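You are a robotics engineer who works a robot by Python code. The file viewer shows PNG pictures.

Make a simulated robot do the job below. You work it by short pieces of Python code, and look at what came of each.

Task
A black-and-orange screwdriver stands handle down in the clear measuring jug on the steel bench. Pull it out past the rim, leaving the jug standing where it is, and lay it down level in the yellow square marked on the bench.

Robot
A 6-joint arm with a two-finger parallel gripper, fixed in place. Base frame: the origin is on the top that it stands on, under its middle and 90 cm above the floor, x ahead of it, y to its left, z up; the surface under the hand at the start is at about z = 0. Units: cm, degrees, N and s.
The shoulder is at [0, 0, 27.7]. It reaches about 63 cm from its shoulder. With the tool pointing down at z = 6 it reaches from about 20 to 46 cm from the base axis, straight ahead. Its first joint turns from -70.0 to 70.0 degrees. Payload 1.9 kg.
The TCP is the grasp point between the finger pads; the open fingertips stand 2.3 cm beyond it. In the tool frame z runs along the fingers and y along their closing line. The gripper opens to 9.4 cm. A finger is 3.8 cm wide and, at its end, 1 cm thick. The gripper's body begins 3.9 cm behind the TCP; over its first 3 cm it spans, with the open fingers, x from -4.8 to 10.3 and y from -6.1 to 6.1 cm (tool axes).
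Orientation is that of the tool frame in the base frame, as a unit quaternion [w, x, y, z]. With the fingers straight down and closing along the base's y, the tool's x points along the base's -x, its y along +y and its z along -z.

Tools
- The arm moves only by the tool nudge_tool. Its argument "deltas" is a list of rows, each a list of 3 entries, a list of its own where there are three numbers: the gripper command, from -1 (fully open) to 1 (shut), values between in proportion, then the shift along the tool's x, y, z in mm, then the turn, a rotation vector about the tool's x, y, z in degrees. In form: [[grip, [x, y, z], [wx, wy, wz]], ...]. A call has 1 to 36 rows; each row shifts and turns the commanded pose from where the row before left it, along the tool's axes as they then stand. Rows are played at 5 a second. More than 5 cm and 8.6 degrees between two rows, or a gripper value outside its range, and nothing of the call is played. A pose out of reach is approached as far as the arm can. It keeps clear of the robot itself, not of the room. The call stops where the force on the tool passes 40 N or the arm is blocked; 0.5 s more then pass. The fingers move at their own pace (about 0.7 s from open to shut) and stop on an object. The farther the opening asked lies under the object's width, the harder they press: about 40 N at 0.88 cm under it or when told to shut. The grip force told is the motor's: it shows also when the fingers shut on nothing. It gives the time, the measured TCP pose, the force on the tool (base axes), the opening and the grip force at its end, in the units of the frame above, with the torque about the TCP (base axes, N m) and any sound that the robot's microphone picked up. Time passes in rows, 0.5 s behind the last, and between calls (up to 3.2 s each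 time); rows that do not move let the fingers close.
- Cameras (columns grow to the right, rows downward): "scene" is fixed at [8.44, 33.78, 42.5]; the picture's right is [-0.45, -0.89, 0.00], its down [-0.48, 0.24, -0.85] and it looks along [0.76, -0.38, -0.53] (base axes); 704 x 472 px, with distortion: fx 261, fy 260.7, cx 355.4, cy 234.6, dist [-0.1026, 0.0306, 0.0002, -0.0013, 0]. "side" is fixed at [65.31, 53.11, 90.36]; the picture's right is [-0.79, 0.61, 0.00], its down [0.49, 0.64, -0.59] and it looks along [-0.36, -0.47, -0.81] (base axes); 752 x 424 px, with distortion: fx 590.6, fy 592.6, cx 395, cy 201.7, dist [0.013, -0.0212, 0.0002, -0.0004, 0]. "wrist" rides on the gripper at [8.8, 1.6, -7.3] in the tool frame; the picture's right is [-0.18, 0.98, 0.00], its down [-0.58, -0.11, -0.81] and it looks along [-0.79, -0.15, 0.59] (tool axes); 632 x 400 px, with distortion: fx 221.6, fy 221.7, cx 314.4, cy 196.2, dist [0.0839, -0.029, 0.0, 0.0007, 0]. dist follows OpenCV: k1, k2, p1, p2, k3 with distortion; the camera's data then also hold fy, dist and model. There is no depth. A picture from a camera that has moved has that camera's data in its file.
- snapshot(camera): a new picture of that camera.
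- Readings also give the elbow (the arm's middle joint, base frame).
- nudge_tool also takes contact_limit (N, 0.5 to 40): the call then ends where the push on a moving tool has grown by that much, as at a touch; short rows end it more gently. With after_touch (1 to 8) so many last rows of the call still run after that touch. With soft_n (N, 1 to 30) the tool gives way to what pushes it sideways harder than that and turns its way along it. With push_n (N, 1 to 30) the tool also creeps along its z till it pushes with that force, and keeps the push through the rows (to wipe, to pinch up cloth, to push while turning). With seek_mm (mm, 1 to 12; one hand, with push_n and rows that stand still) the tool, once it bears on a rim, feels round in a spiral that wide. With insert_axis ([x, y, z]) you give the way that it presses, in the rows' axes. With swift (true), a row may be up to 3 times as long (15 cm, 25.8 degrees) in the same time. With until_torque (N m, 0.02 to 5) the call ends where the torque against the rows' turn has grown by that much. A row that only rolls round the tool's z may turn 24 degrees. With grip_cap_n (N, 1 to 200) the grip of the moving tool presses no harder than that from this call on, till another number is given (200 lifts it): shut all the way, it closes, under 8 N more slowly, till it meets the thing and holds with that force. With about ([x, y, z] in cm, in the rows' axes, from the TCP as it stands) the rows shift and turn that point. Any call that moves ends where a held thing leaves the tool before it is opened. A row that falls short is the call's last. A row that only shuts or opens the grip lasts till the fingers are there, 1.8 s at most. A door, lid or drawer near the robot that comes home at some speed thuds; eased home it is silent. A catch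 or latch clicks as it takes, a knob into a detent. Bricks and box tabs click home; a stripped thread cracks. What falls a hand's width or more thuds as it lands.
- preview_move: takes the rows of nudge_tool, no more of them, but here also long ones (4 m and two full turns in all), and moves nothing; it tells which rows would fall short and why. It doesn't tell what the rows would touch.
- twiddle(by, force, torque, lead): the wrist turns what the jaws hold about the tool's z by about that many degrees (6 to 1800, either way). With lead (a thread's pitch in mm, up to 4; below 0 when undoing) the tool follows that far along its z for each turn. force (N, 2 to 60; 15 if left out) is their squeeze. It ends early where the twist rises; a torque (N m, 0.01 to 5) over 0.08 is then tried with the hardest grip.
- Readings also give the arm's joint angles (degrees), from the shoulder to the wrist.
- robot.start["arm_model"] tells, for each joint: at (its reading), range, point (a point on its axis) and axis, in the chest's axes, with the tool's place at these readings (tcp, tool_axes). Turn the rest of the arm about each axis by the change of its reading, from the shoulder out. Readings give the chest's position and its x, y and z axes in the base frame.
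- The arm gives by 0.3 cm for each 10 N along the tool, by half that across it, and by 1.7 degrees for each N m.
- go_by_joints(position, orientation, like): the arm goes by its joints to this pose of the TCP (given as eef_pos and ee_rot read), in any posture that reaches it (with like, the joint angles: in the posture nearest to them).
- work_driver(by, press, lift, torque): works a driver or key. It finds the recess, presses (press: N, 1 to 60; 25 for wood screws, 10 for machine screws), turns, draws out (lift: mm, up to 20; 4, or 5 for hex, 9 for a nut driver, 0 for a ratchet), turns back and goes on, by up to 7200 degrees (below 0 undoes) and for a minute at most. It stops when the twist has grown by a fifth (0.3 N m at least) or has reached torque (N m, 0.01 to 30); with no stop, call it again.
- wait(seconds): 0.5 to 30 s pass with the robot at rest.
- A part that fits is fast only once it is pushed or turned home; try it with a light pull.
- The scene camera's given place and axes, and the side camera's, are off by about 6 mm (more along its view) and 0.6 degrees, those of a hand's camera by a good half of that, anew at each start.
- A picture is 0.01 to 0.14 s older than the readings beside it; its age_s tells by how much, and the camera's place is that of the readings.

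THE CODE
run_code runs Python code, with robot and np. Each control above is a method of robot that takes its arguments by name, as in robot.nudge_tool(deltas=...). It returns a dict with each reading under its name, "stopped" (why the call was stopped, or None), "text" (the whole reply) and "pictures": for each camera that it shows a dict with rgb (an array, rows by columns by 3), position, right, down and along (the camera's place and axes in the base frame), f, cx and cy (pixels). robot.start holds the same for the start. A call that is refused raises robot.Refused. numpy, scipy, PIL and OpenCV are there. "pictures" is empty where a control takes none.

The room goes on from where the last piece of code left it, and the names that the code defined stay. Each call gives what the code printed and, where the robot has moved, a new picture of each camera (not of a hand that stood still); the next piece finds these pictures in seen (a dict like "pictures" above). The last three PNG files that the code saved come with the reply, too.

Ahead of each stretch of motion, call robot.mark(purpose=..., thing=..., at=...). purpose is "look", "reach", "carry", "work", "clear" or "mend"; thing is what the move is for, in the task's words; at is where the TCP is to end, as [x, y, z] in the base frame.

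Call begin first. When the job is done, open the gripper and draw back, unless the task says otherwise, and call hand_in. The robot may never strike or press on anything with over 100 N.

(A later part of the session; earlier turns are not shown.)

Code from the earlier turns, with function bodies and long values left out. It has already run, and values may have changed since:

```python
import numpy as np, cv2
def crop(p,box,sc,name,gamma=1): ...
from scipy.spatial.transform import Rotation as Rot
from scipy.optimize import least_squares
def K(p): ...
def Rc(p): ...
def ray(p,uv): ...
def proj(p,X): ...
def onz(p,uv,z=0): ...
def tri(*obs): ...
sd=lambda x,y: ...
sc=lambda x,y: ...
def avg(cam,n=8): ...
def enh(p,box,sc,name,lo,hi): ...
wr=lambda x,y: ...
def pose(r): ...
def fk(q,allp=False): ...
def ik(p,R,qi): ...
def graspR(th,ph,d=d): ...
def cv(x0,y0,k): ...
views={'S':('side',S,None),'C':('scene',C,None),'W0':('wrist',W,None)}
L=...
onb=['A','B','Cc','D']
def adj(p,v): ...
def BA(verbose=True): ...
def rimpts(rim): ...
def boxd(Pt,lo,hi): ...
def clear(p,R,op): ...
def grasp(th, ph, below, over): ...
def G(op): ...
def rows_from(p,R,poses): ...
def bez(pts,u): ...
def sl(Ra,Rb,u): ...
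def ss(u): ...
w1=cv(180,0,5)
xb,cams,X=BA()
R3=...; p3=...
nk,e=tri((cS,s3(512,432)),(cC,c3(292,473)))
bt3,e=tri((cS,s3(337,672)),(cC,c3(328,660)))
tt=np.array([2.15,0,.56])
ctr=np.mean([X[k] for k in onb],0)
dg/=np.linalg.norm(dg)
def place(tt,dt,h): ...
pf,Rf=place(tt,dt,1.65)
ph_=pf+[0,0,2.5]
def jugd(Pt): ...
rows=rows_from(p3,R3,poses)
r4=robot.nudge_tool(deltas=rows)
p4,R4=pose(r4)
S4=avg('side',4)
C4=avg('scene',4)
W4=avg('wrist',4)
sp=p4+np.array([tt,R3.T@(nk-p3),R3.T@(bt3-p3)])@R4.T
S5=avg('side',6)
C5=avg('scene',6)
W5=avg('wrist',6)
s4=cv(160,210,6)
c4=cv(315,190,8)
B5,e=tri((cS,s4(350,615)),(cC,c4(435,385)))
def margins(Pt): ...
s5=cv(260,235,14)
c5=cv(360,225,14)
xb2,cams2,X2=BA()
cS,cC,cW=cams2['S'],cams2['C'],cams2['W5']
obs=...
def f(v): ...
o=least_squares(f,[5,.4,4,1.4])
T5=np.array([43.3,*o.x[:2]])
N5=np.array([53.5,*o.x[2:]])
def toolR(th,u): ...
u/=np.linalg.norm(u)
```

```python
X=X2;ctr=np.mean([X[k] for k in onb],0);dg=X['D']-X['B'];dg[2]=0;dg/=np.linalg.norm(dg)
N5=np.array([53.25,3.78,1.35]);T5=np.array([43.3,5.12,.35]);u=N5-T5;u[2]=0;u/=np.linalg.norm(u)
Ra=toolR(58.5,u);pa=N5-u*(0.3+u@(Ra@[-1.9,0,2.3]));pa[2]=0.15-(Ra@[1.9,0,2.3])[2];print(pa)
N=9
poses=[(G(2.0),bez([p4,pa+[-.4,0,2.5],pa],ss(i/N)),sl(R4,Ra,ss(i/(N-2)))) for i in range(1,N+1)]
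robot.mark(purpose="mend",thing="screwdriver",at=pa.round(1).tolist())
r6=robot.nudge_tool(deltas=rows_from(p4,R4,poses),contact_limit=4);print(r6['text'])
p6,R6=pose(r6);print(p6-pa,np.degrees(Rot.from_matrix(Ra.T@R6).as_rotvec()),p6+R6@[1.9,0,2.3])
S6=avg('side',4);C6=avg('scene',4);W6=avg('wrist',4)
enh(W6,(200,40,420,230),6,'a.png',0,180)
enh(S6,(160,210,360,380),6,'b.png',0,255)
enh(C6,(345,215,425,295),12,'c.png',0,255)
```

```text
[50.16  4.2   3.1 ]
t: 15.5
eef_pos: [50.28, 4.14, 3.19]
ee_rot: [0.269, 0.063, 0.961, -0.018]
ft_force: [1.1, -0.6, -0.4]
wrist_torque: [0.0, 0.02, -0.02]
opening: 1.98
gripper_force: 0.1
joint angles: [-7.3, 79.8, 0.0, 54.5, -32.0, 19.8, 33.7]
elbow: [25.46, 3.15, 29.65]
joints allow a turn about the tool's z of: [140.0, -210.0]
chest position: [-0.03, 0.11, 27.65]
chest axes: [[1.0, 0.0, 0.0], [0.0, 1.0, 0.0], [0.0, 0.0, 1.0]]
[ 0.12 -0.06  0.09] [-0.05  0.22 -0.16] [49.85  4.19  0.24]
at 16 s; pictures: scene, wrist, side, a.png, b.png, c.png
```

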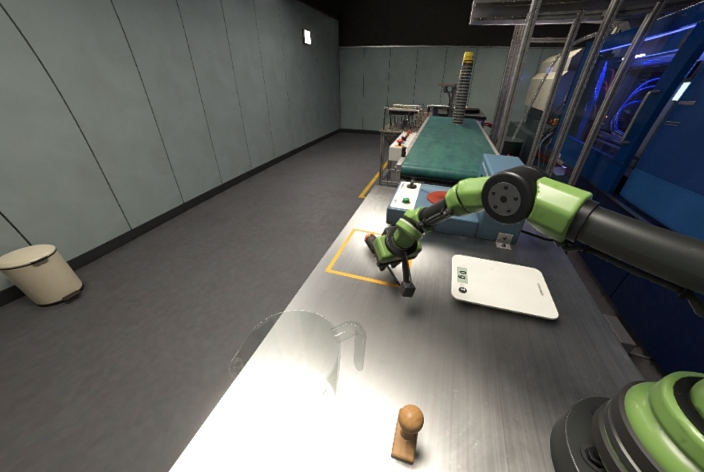

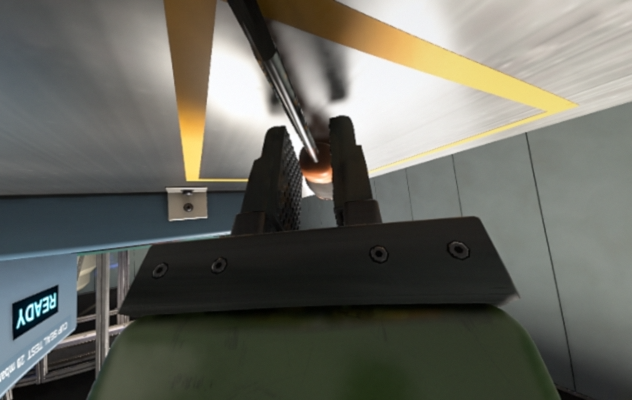

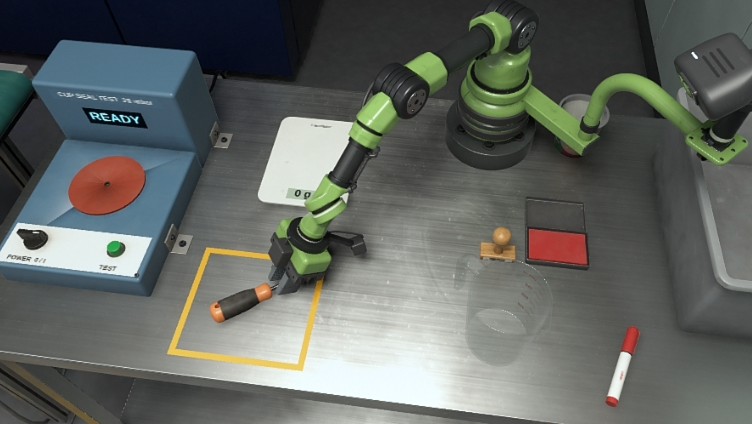

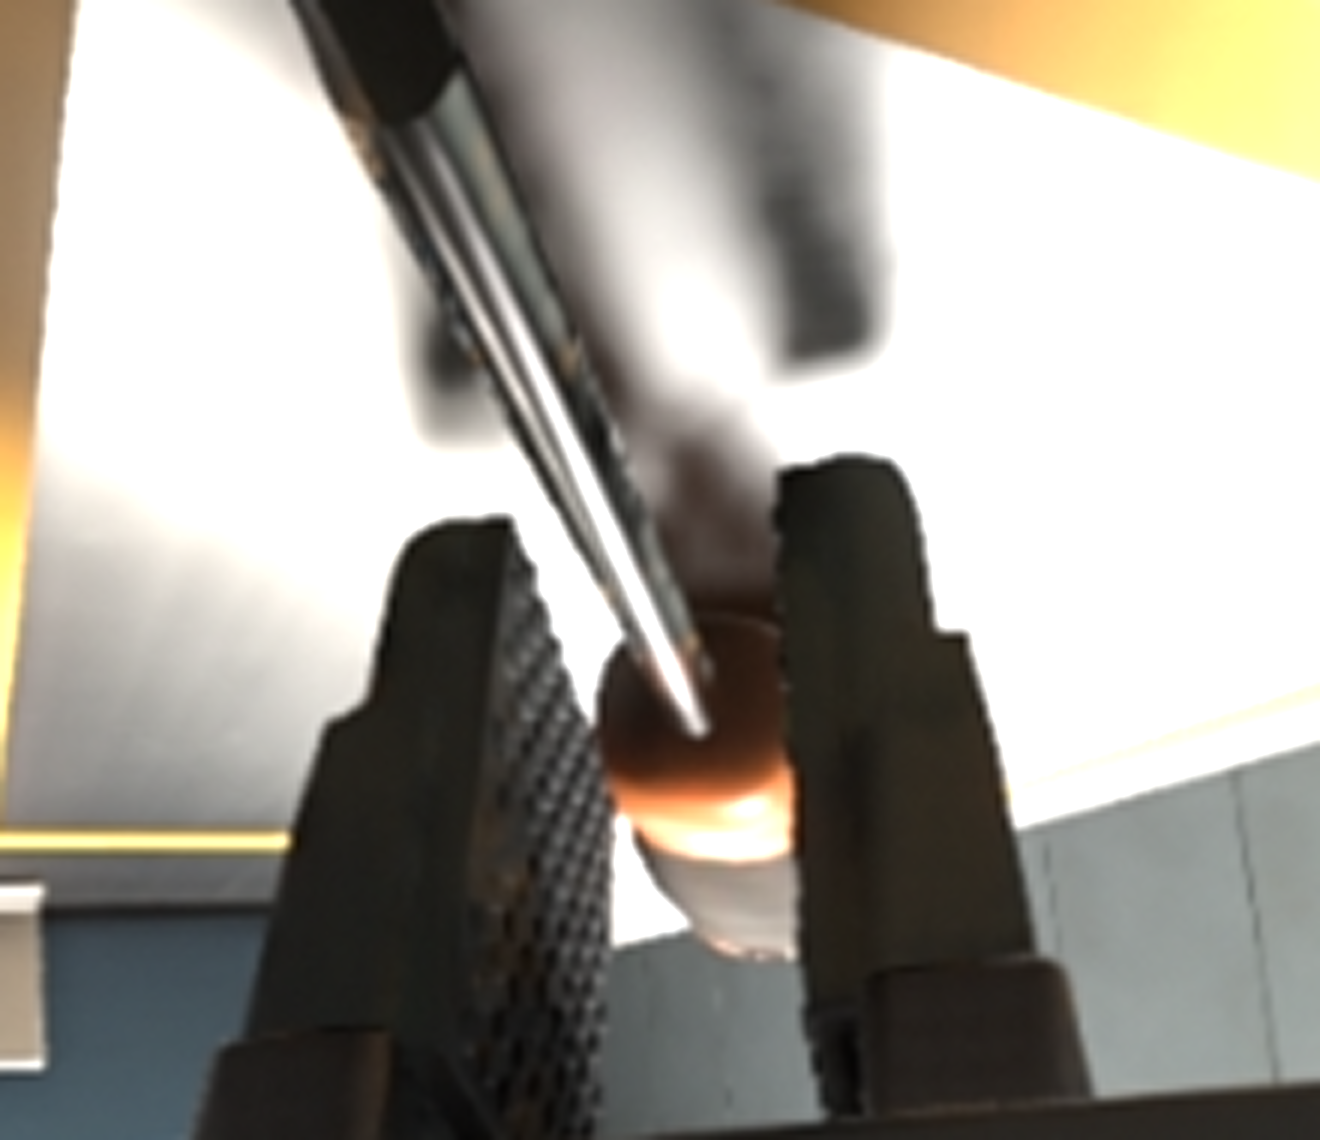

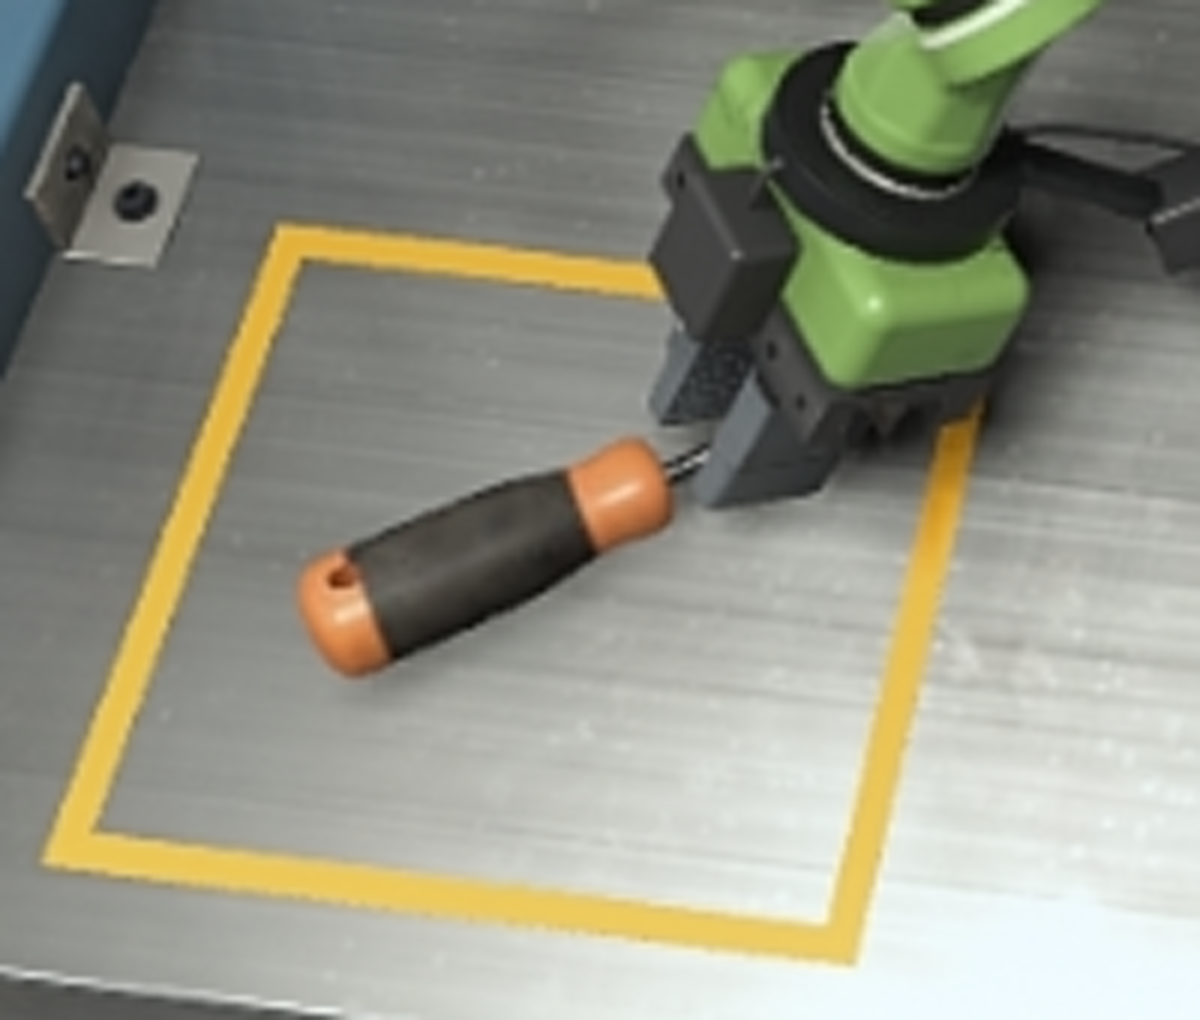

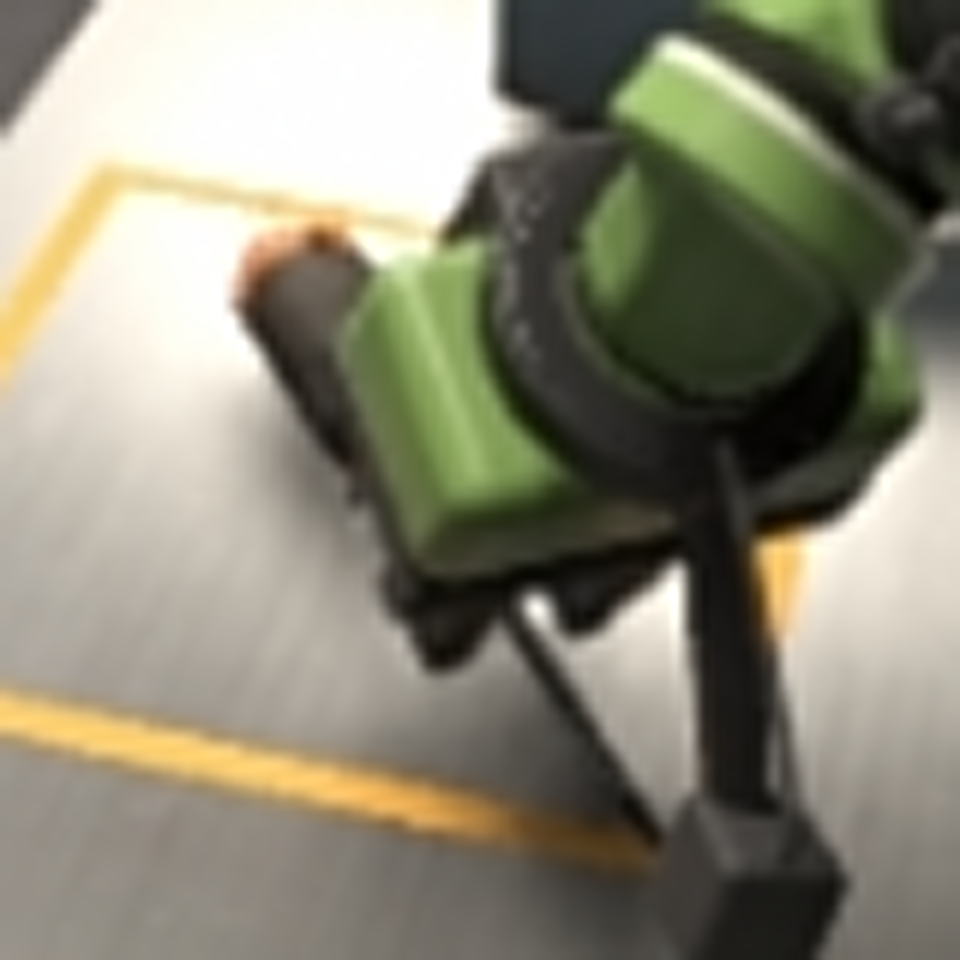

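```python
robot.mark(purpose="mend",thing="screwdriver",at=(p6-[0,0,.2]).round(1).tolist())
r7=robot.nudge_tool(deltas=rows_from(p6,R6,[(G(1.5),p6-[0,0,.2],R6),(1,p6-[0,0,.2],R6)]));print(r7['text'])
p7,R7=pose(r7)
if .4<r7['opening']<.7 and r7['stopped'] is None:
    Rb=Rot.from_rotvec([0,0,np.arctan2(dg[1],dg[0])-np.arctan2(u[1],u[0])]).as_matrix()@R7
    Tn=ctr-11.15*dg;Tn[2]=T5[2];pb=Tn-Rb@(R7.T@(T5-p7));pb[2]=p7[2]+.03;print(pb)
    N=9
    poses=[(1,bez([p7,p7+[0,0,1.6],pb+[0,0,1.6],pb],i/N),sl(R7,Rb,ss(i/N))) for i in range(1,N+1)]
    robot.mark(purpose="mend",thing="screwdriver",at=pb.round(1).tolist())
    r8=robot.nudge_tool(deltas=rows_from(p7,R7,poses),contact_limit=5);print(r8['text'])
    p8,R8=pose(r8);print(p8-pb,p8+R8@[1.9,0,2.3])
S6=avg('side',4);C6=avg('scene',4);W6=avg('wrist',4)
enh(W6,(200,40,420,230),6,'a.png',0,180)
enh(S6,(160,210,360,380),6,'b.png',0,255)
enh(C6,(345,215,425,295),12,'c.png',0,255)
```

```text
t: 16.2
eef_pos: [50.23, 4.14, 3.05]
ee_rot: [0.27, 0.063, 0.961, -0.018]
ft_force: [-1.7, 0.7, 2.7]
wrist_torque: [0.0, -0.08, 0.02]
opening: 0.49
gripper_force: 40.0
joint angles: [-7.3, 80.0, 0.0, 54.4, -32.3, 19.5, 34.2]
elbow: [25.46, 3.25, 29.83]
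joints allow a turn about the tool's z of: [140.0, -210.0]
chest position: [-0.03, 0.11, 27.65]
chest axes: [[1.0, 0.0, 0.0], [0.0, 1.0, 0.0], [0.0, 0.0, 1.0]]
[53.11  3.87  3.08]
t: 18.5
eef_pos: [53.11, 3.98, 3.11]
ee_rot: [0.271, 0.027, 0.962, -0.008]
ft_force: [-1.9, -0.1, 3.0]
wrist_torque: [-0.01, -0.03, 0.01]
opening: 0.49
gripper_force: 39.8
joint angles: [-5.6, 90.6, 0.0, 28.3, -18.0, 35.0, 6.4]
elbow: [25.7, 2.4, 24.84]
joints allow a turn about the tool's z of: [160.0, -180.0]
chest position: [-0.03, 0.11, 27.65]
chest axes: [[1.0, 0.0, 0.0], [0.0, 1.0, 0.0], [0.0, 0.0, 1.0]]
[-0.    0.11  0.03] [52.69  4.    0.16]
at 19 s; pictures: scene, wrist, side, a.png, b.png, c.png
```

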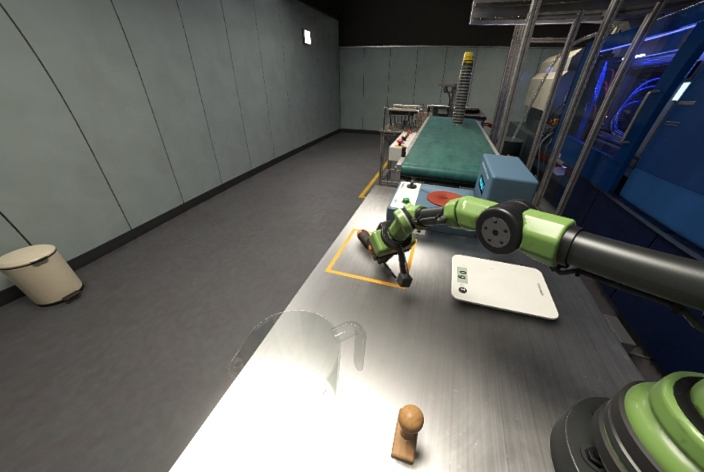

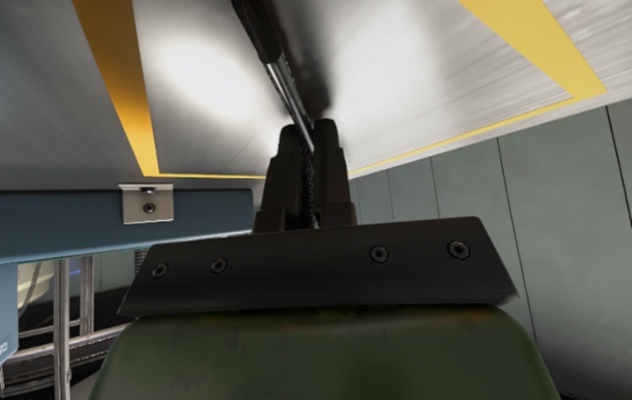

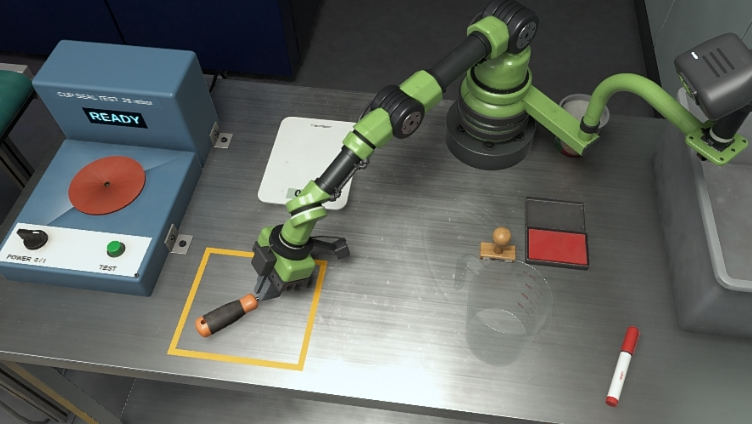

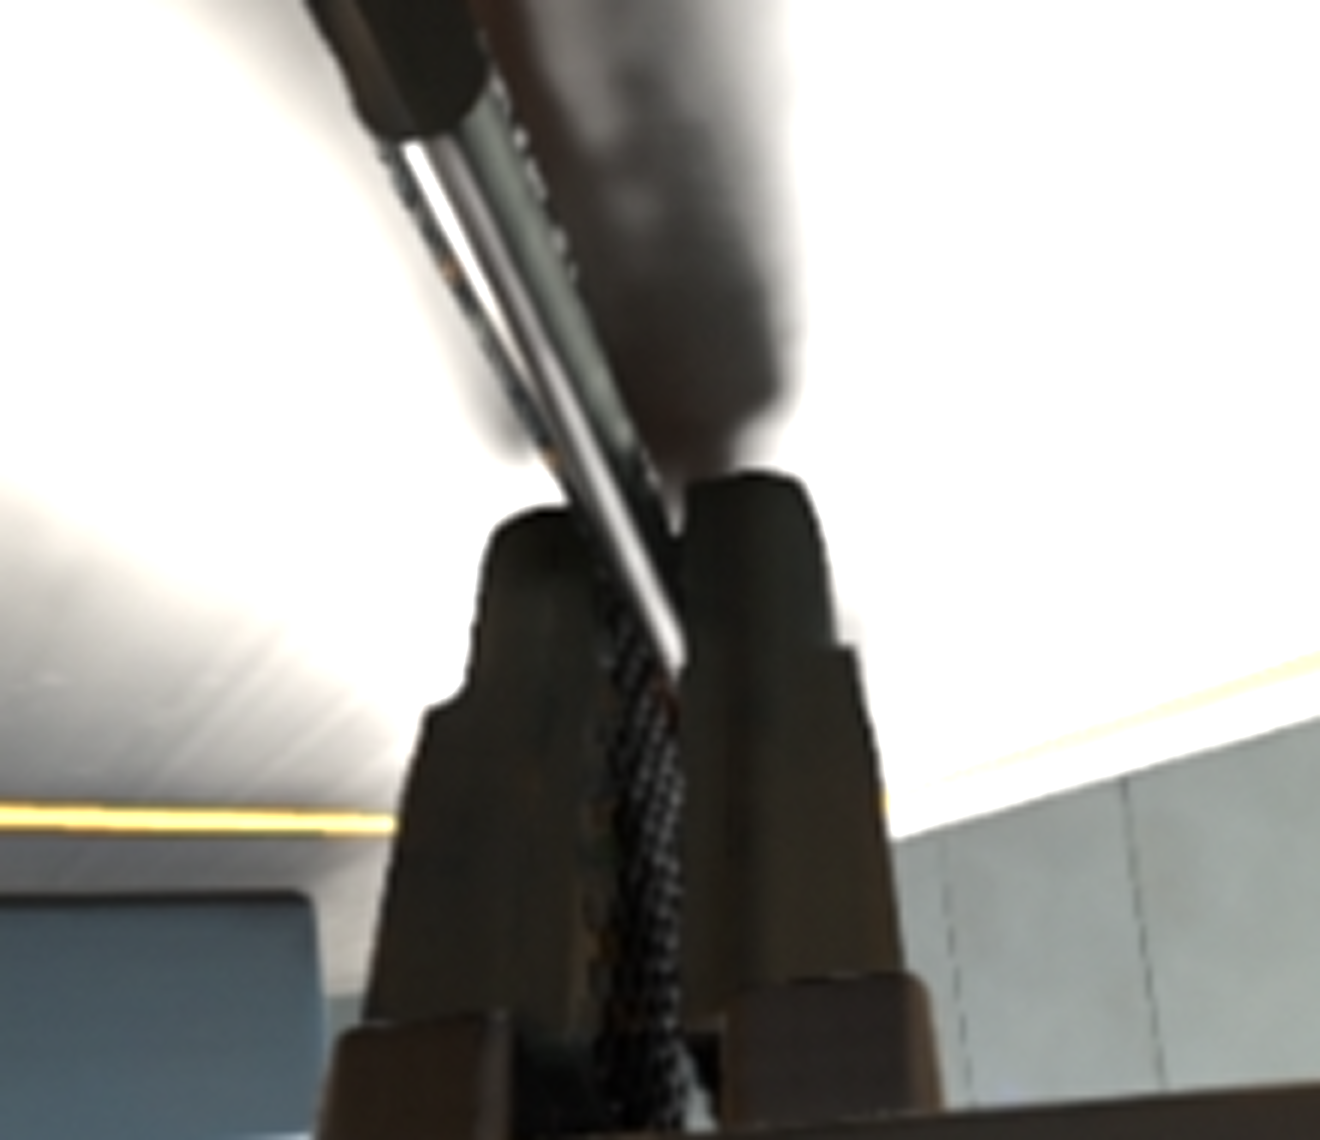

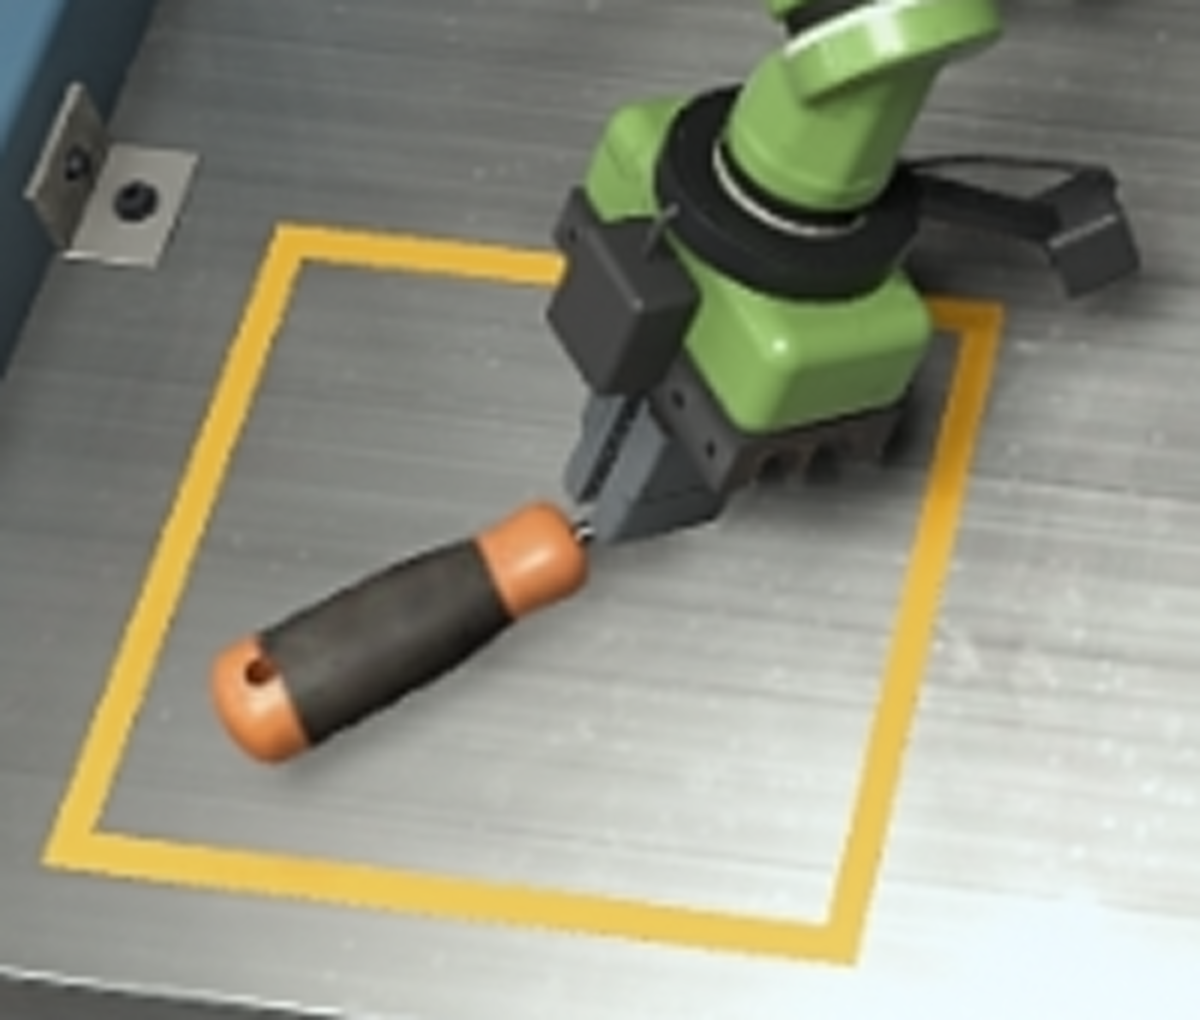

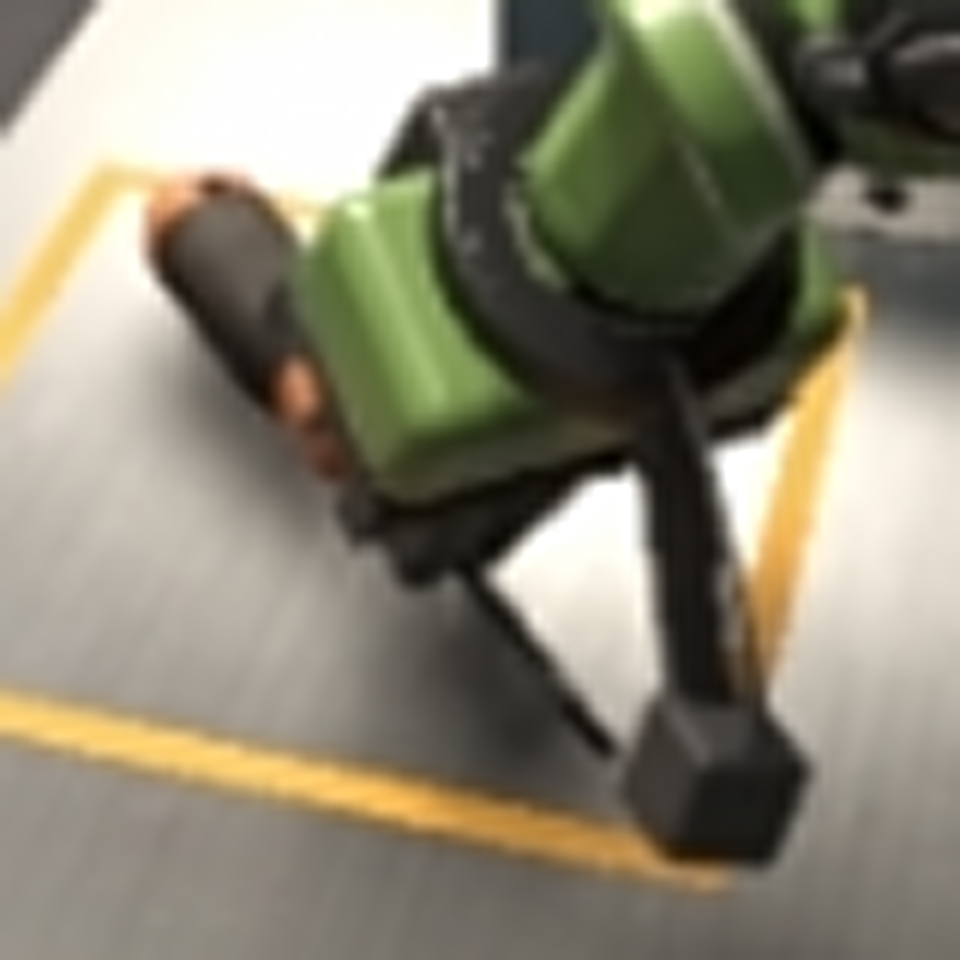

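```python
pe=np.array([42.,4.5,18.]);Re=toolR(72,dg)
N=9
poses=[(G(2.5),p8,R8)]+[(G(2.5+6.9*ss(i/6)),bez([p8,p8+[-2.5,.1,7],pe],ss(i/N)),sl(R8,Re,ss(i/N)**2)) for i in range(1,N+1)]
q=r8['joint angles'];ok=True
for g,pp,RR in poses:
    q,e=ik(pp,RR,q);ok&=e<.05 and q[5]>15
print(ok)
if ok:
    robot.mark(purpose="clear",thing="screwdriver",at=pe.tolist())
    rows=rows_from(p8,R8,poses);rows[0]=[G(2.5),[0,0,0],[0,0,0]]
    r9=robot.nudge_tool(deltas=rows);print(r9['text'])
    S9=avg('side',6);C9=avg('scene',6);W9=avg('wrist',4)
    enh(S9,(160,210,360,380),6,'a.png',0,255)
    enh(C9,(315,190,445,300),8,'b.png',0,255)
    enh(S9,(440,220,600,380),6,'c.png',70,190)
```

```text
True
t: 21.6
eef_pos: [42.01, 4.41, 17.82]
ee_rot: [0.155, 0.024, 0.988, -0.003]
ft_force: [0.1, 0.0, -0.9]
wrist_torque: [-0.02, 0.0, 0.0]
opening: 9.38
gripper_force: 0.1
joint angles: [-7.2, 44.4, 0.0, 84.0, -15.6, 39.6, 3.8]
elbow: [19.72, 2.17, 44.21]
joints allow a turn about the tool's z of: [170.0, -170.0]
chest position: [-0.03, 0.11, 27.65]
chest axes: [[1.0, 0.0, 0.0], [0.0, 1.0, 0.0], [0.0, 0.0, 1.0]]
at 22 s; pictures: scene, wrist, side, a.png, b.png, c.png
```

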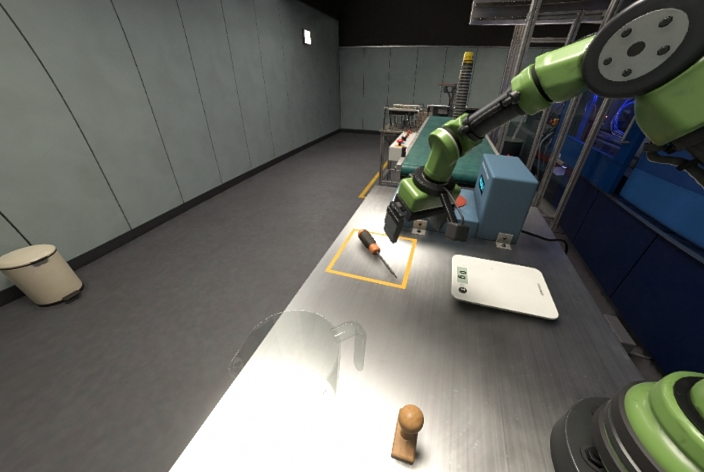

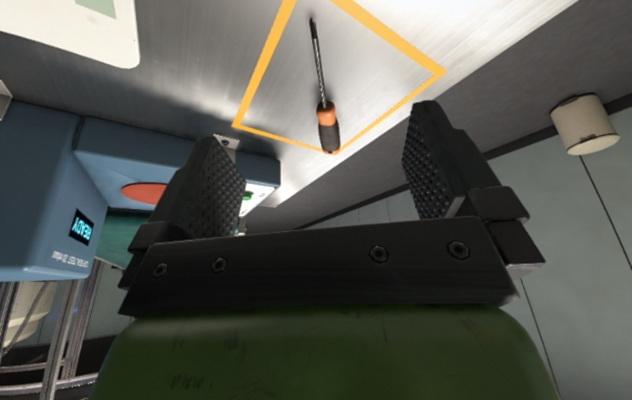

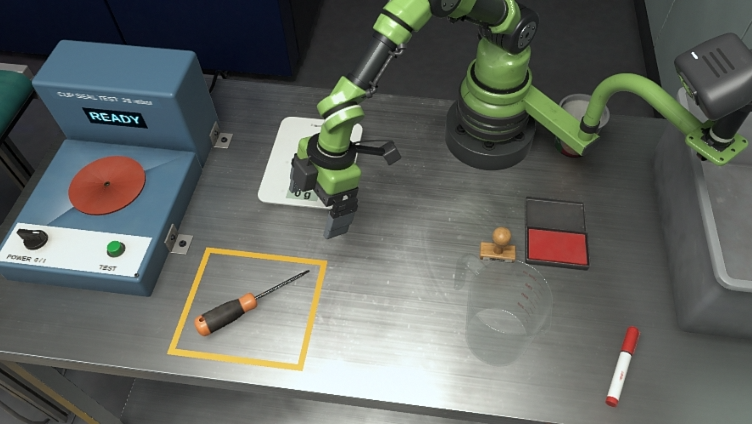

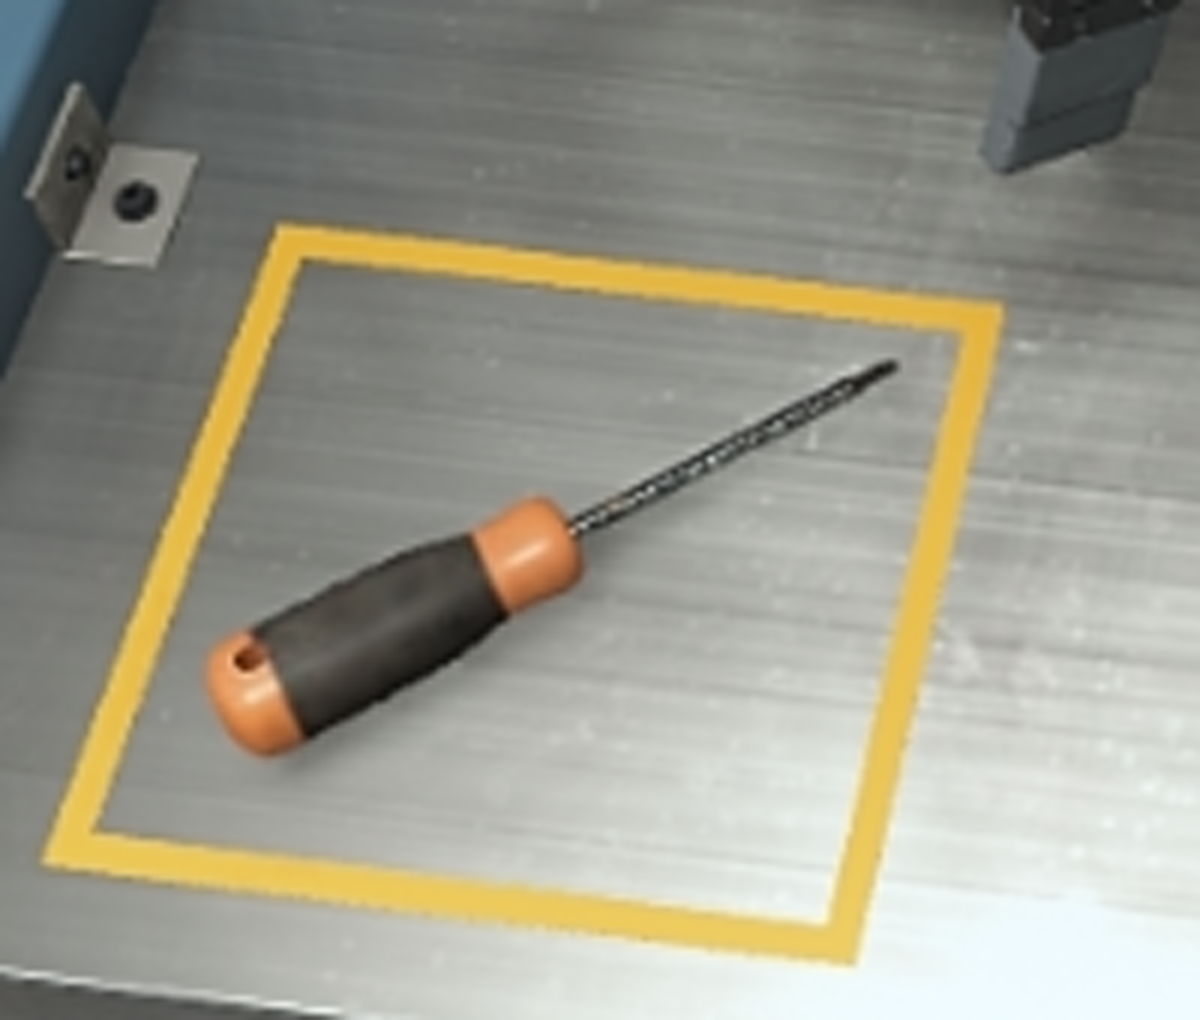

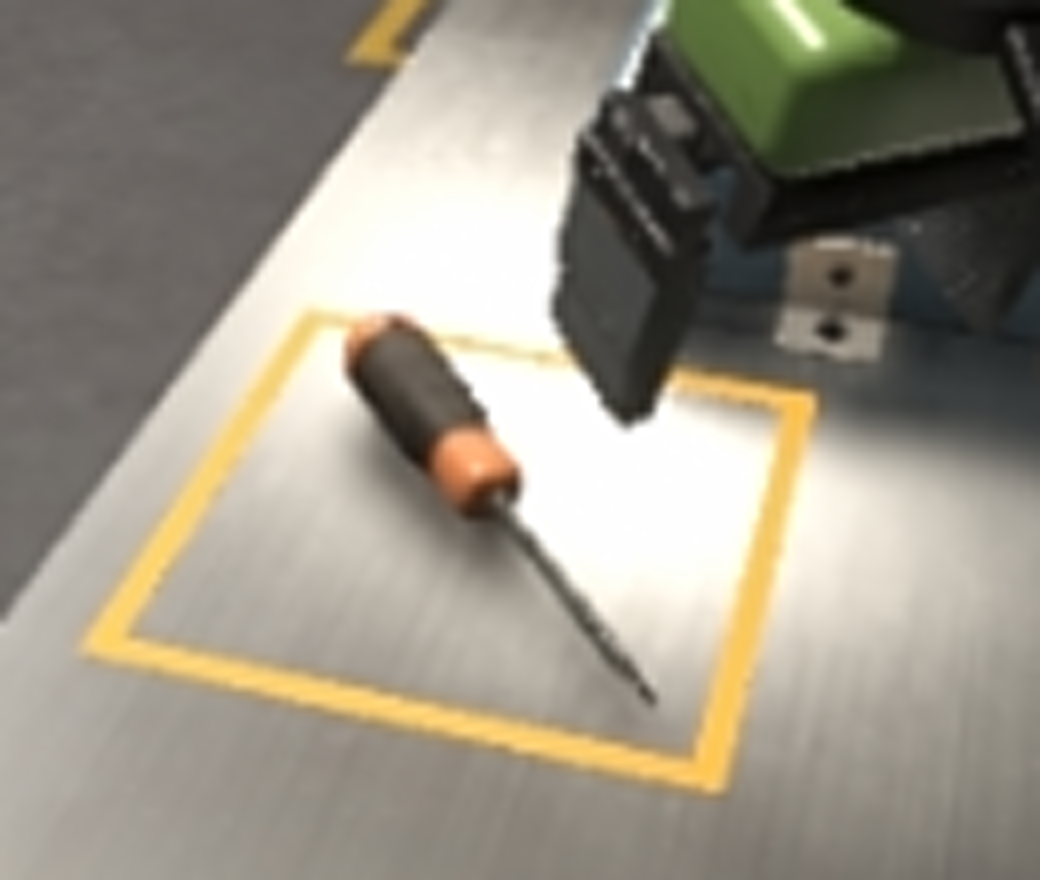

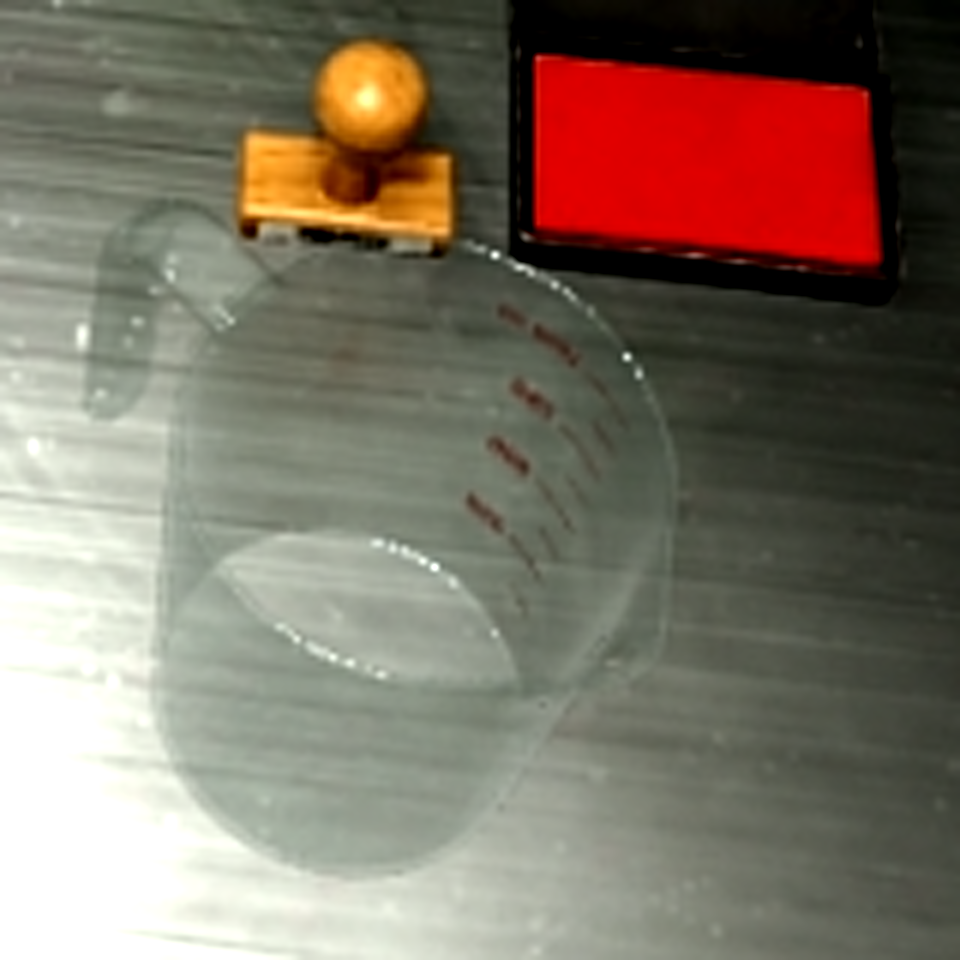

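```python
Tf=tri((cS,s4(899,363)),(cC,c4(656,703)))[0];Bf=tri((cS,s4(257,693)),(cC,c4(382,350)))[0]
print(Tf,Bf,margins(Tf),margins(Bf),'tilt',np.degrees(np.arcsin((Bf-Tf)[2]/np.linalg.norm(Bf-Tf))))
def oc(p):
    a=p['rgb'][285:345,190:265].astype(float);m=(a[...,0]-a[...,1]>50)&(a[...,0]-a[...,2]>70);return np.argwhere(m).mean(0)
print(oc(r9['pictures']['side']) if 'side' in r9['pictures'] else None,oc(S9),oc(avg('side',4)))
```

```text
[46.03  4.41  0.54] [65.36  3.22  1.93] [ 2.48  2.6  17.43 19.45] [15.4  17.05  4.59  4.92] tilt 4.08952994114687
None [27.45 36.44] [27.55 36.38]
at 22 s; pictures: none, as the robot has not moved
```

Request:
hand_in()

```text
Handed in.
```

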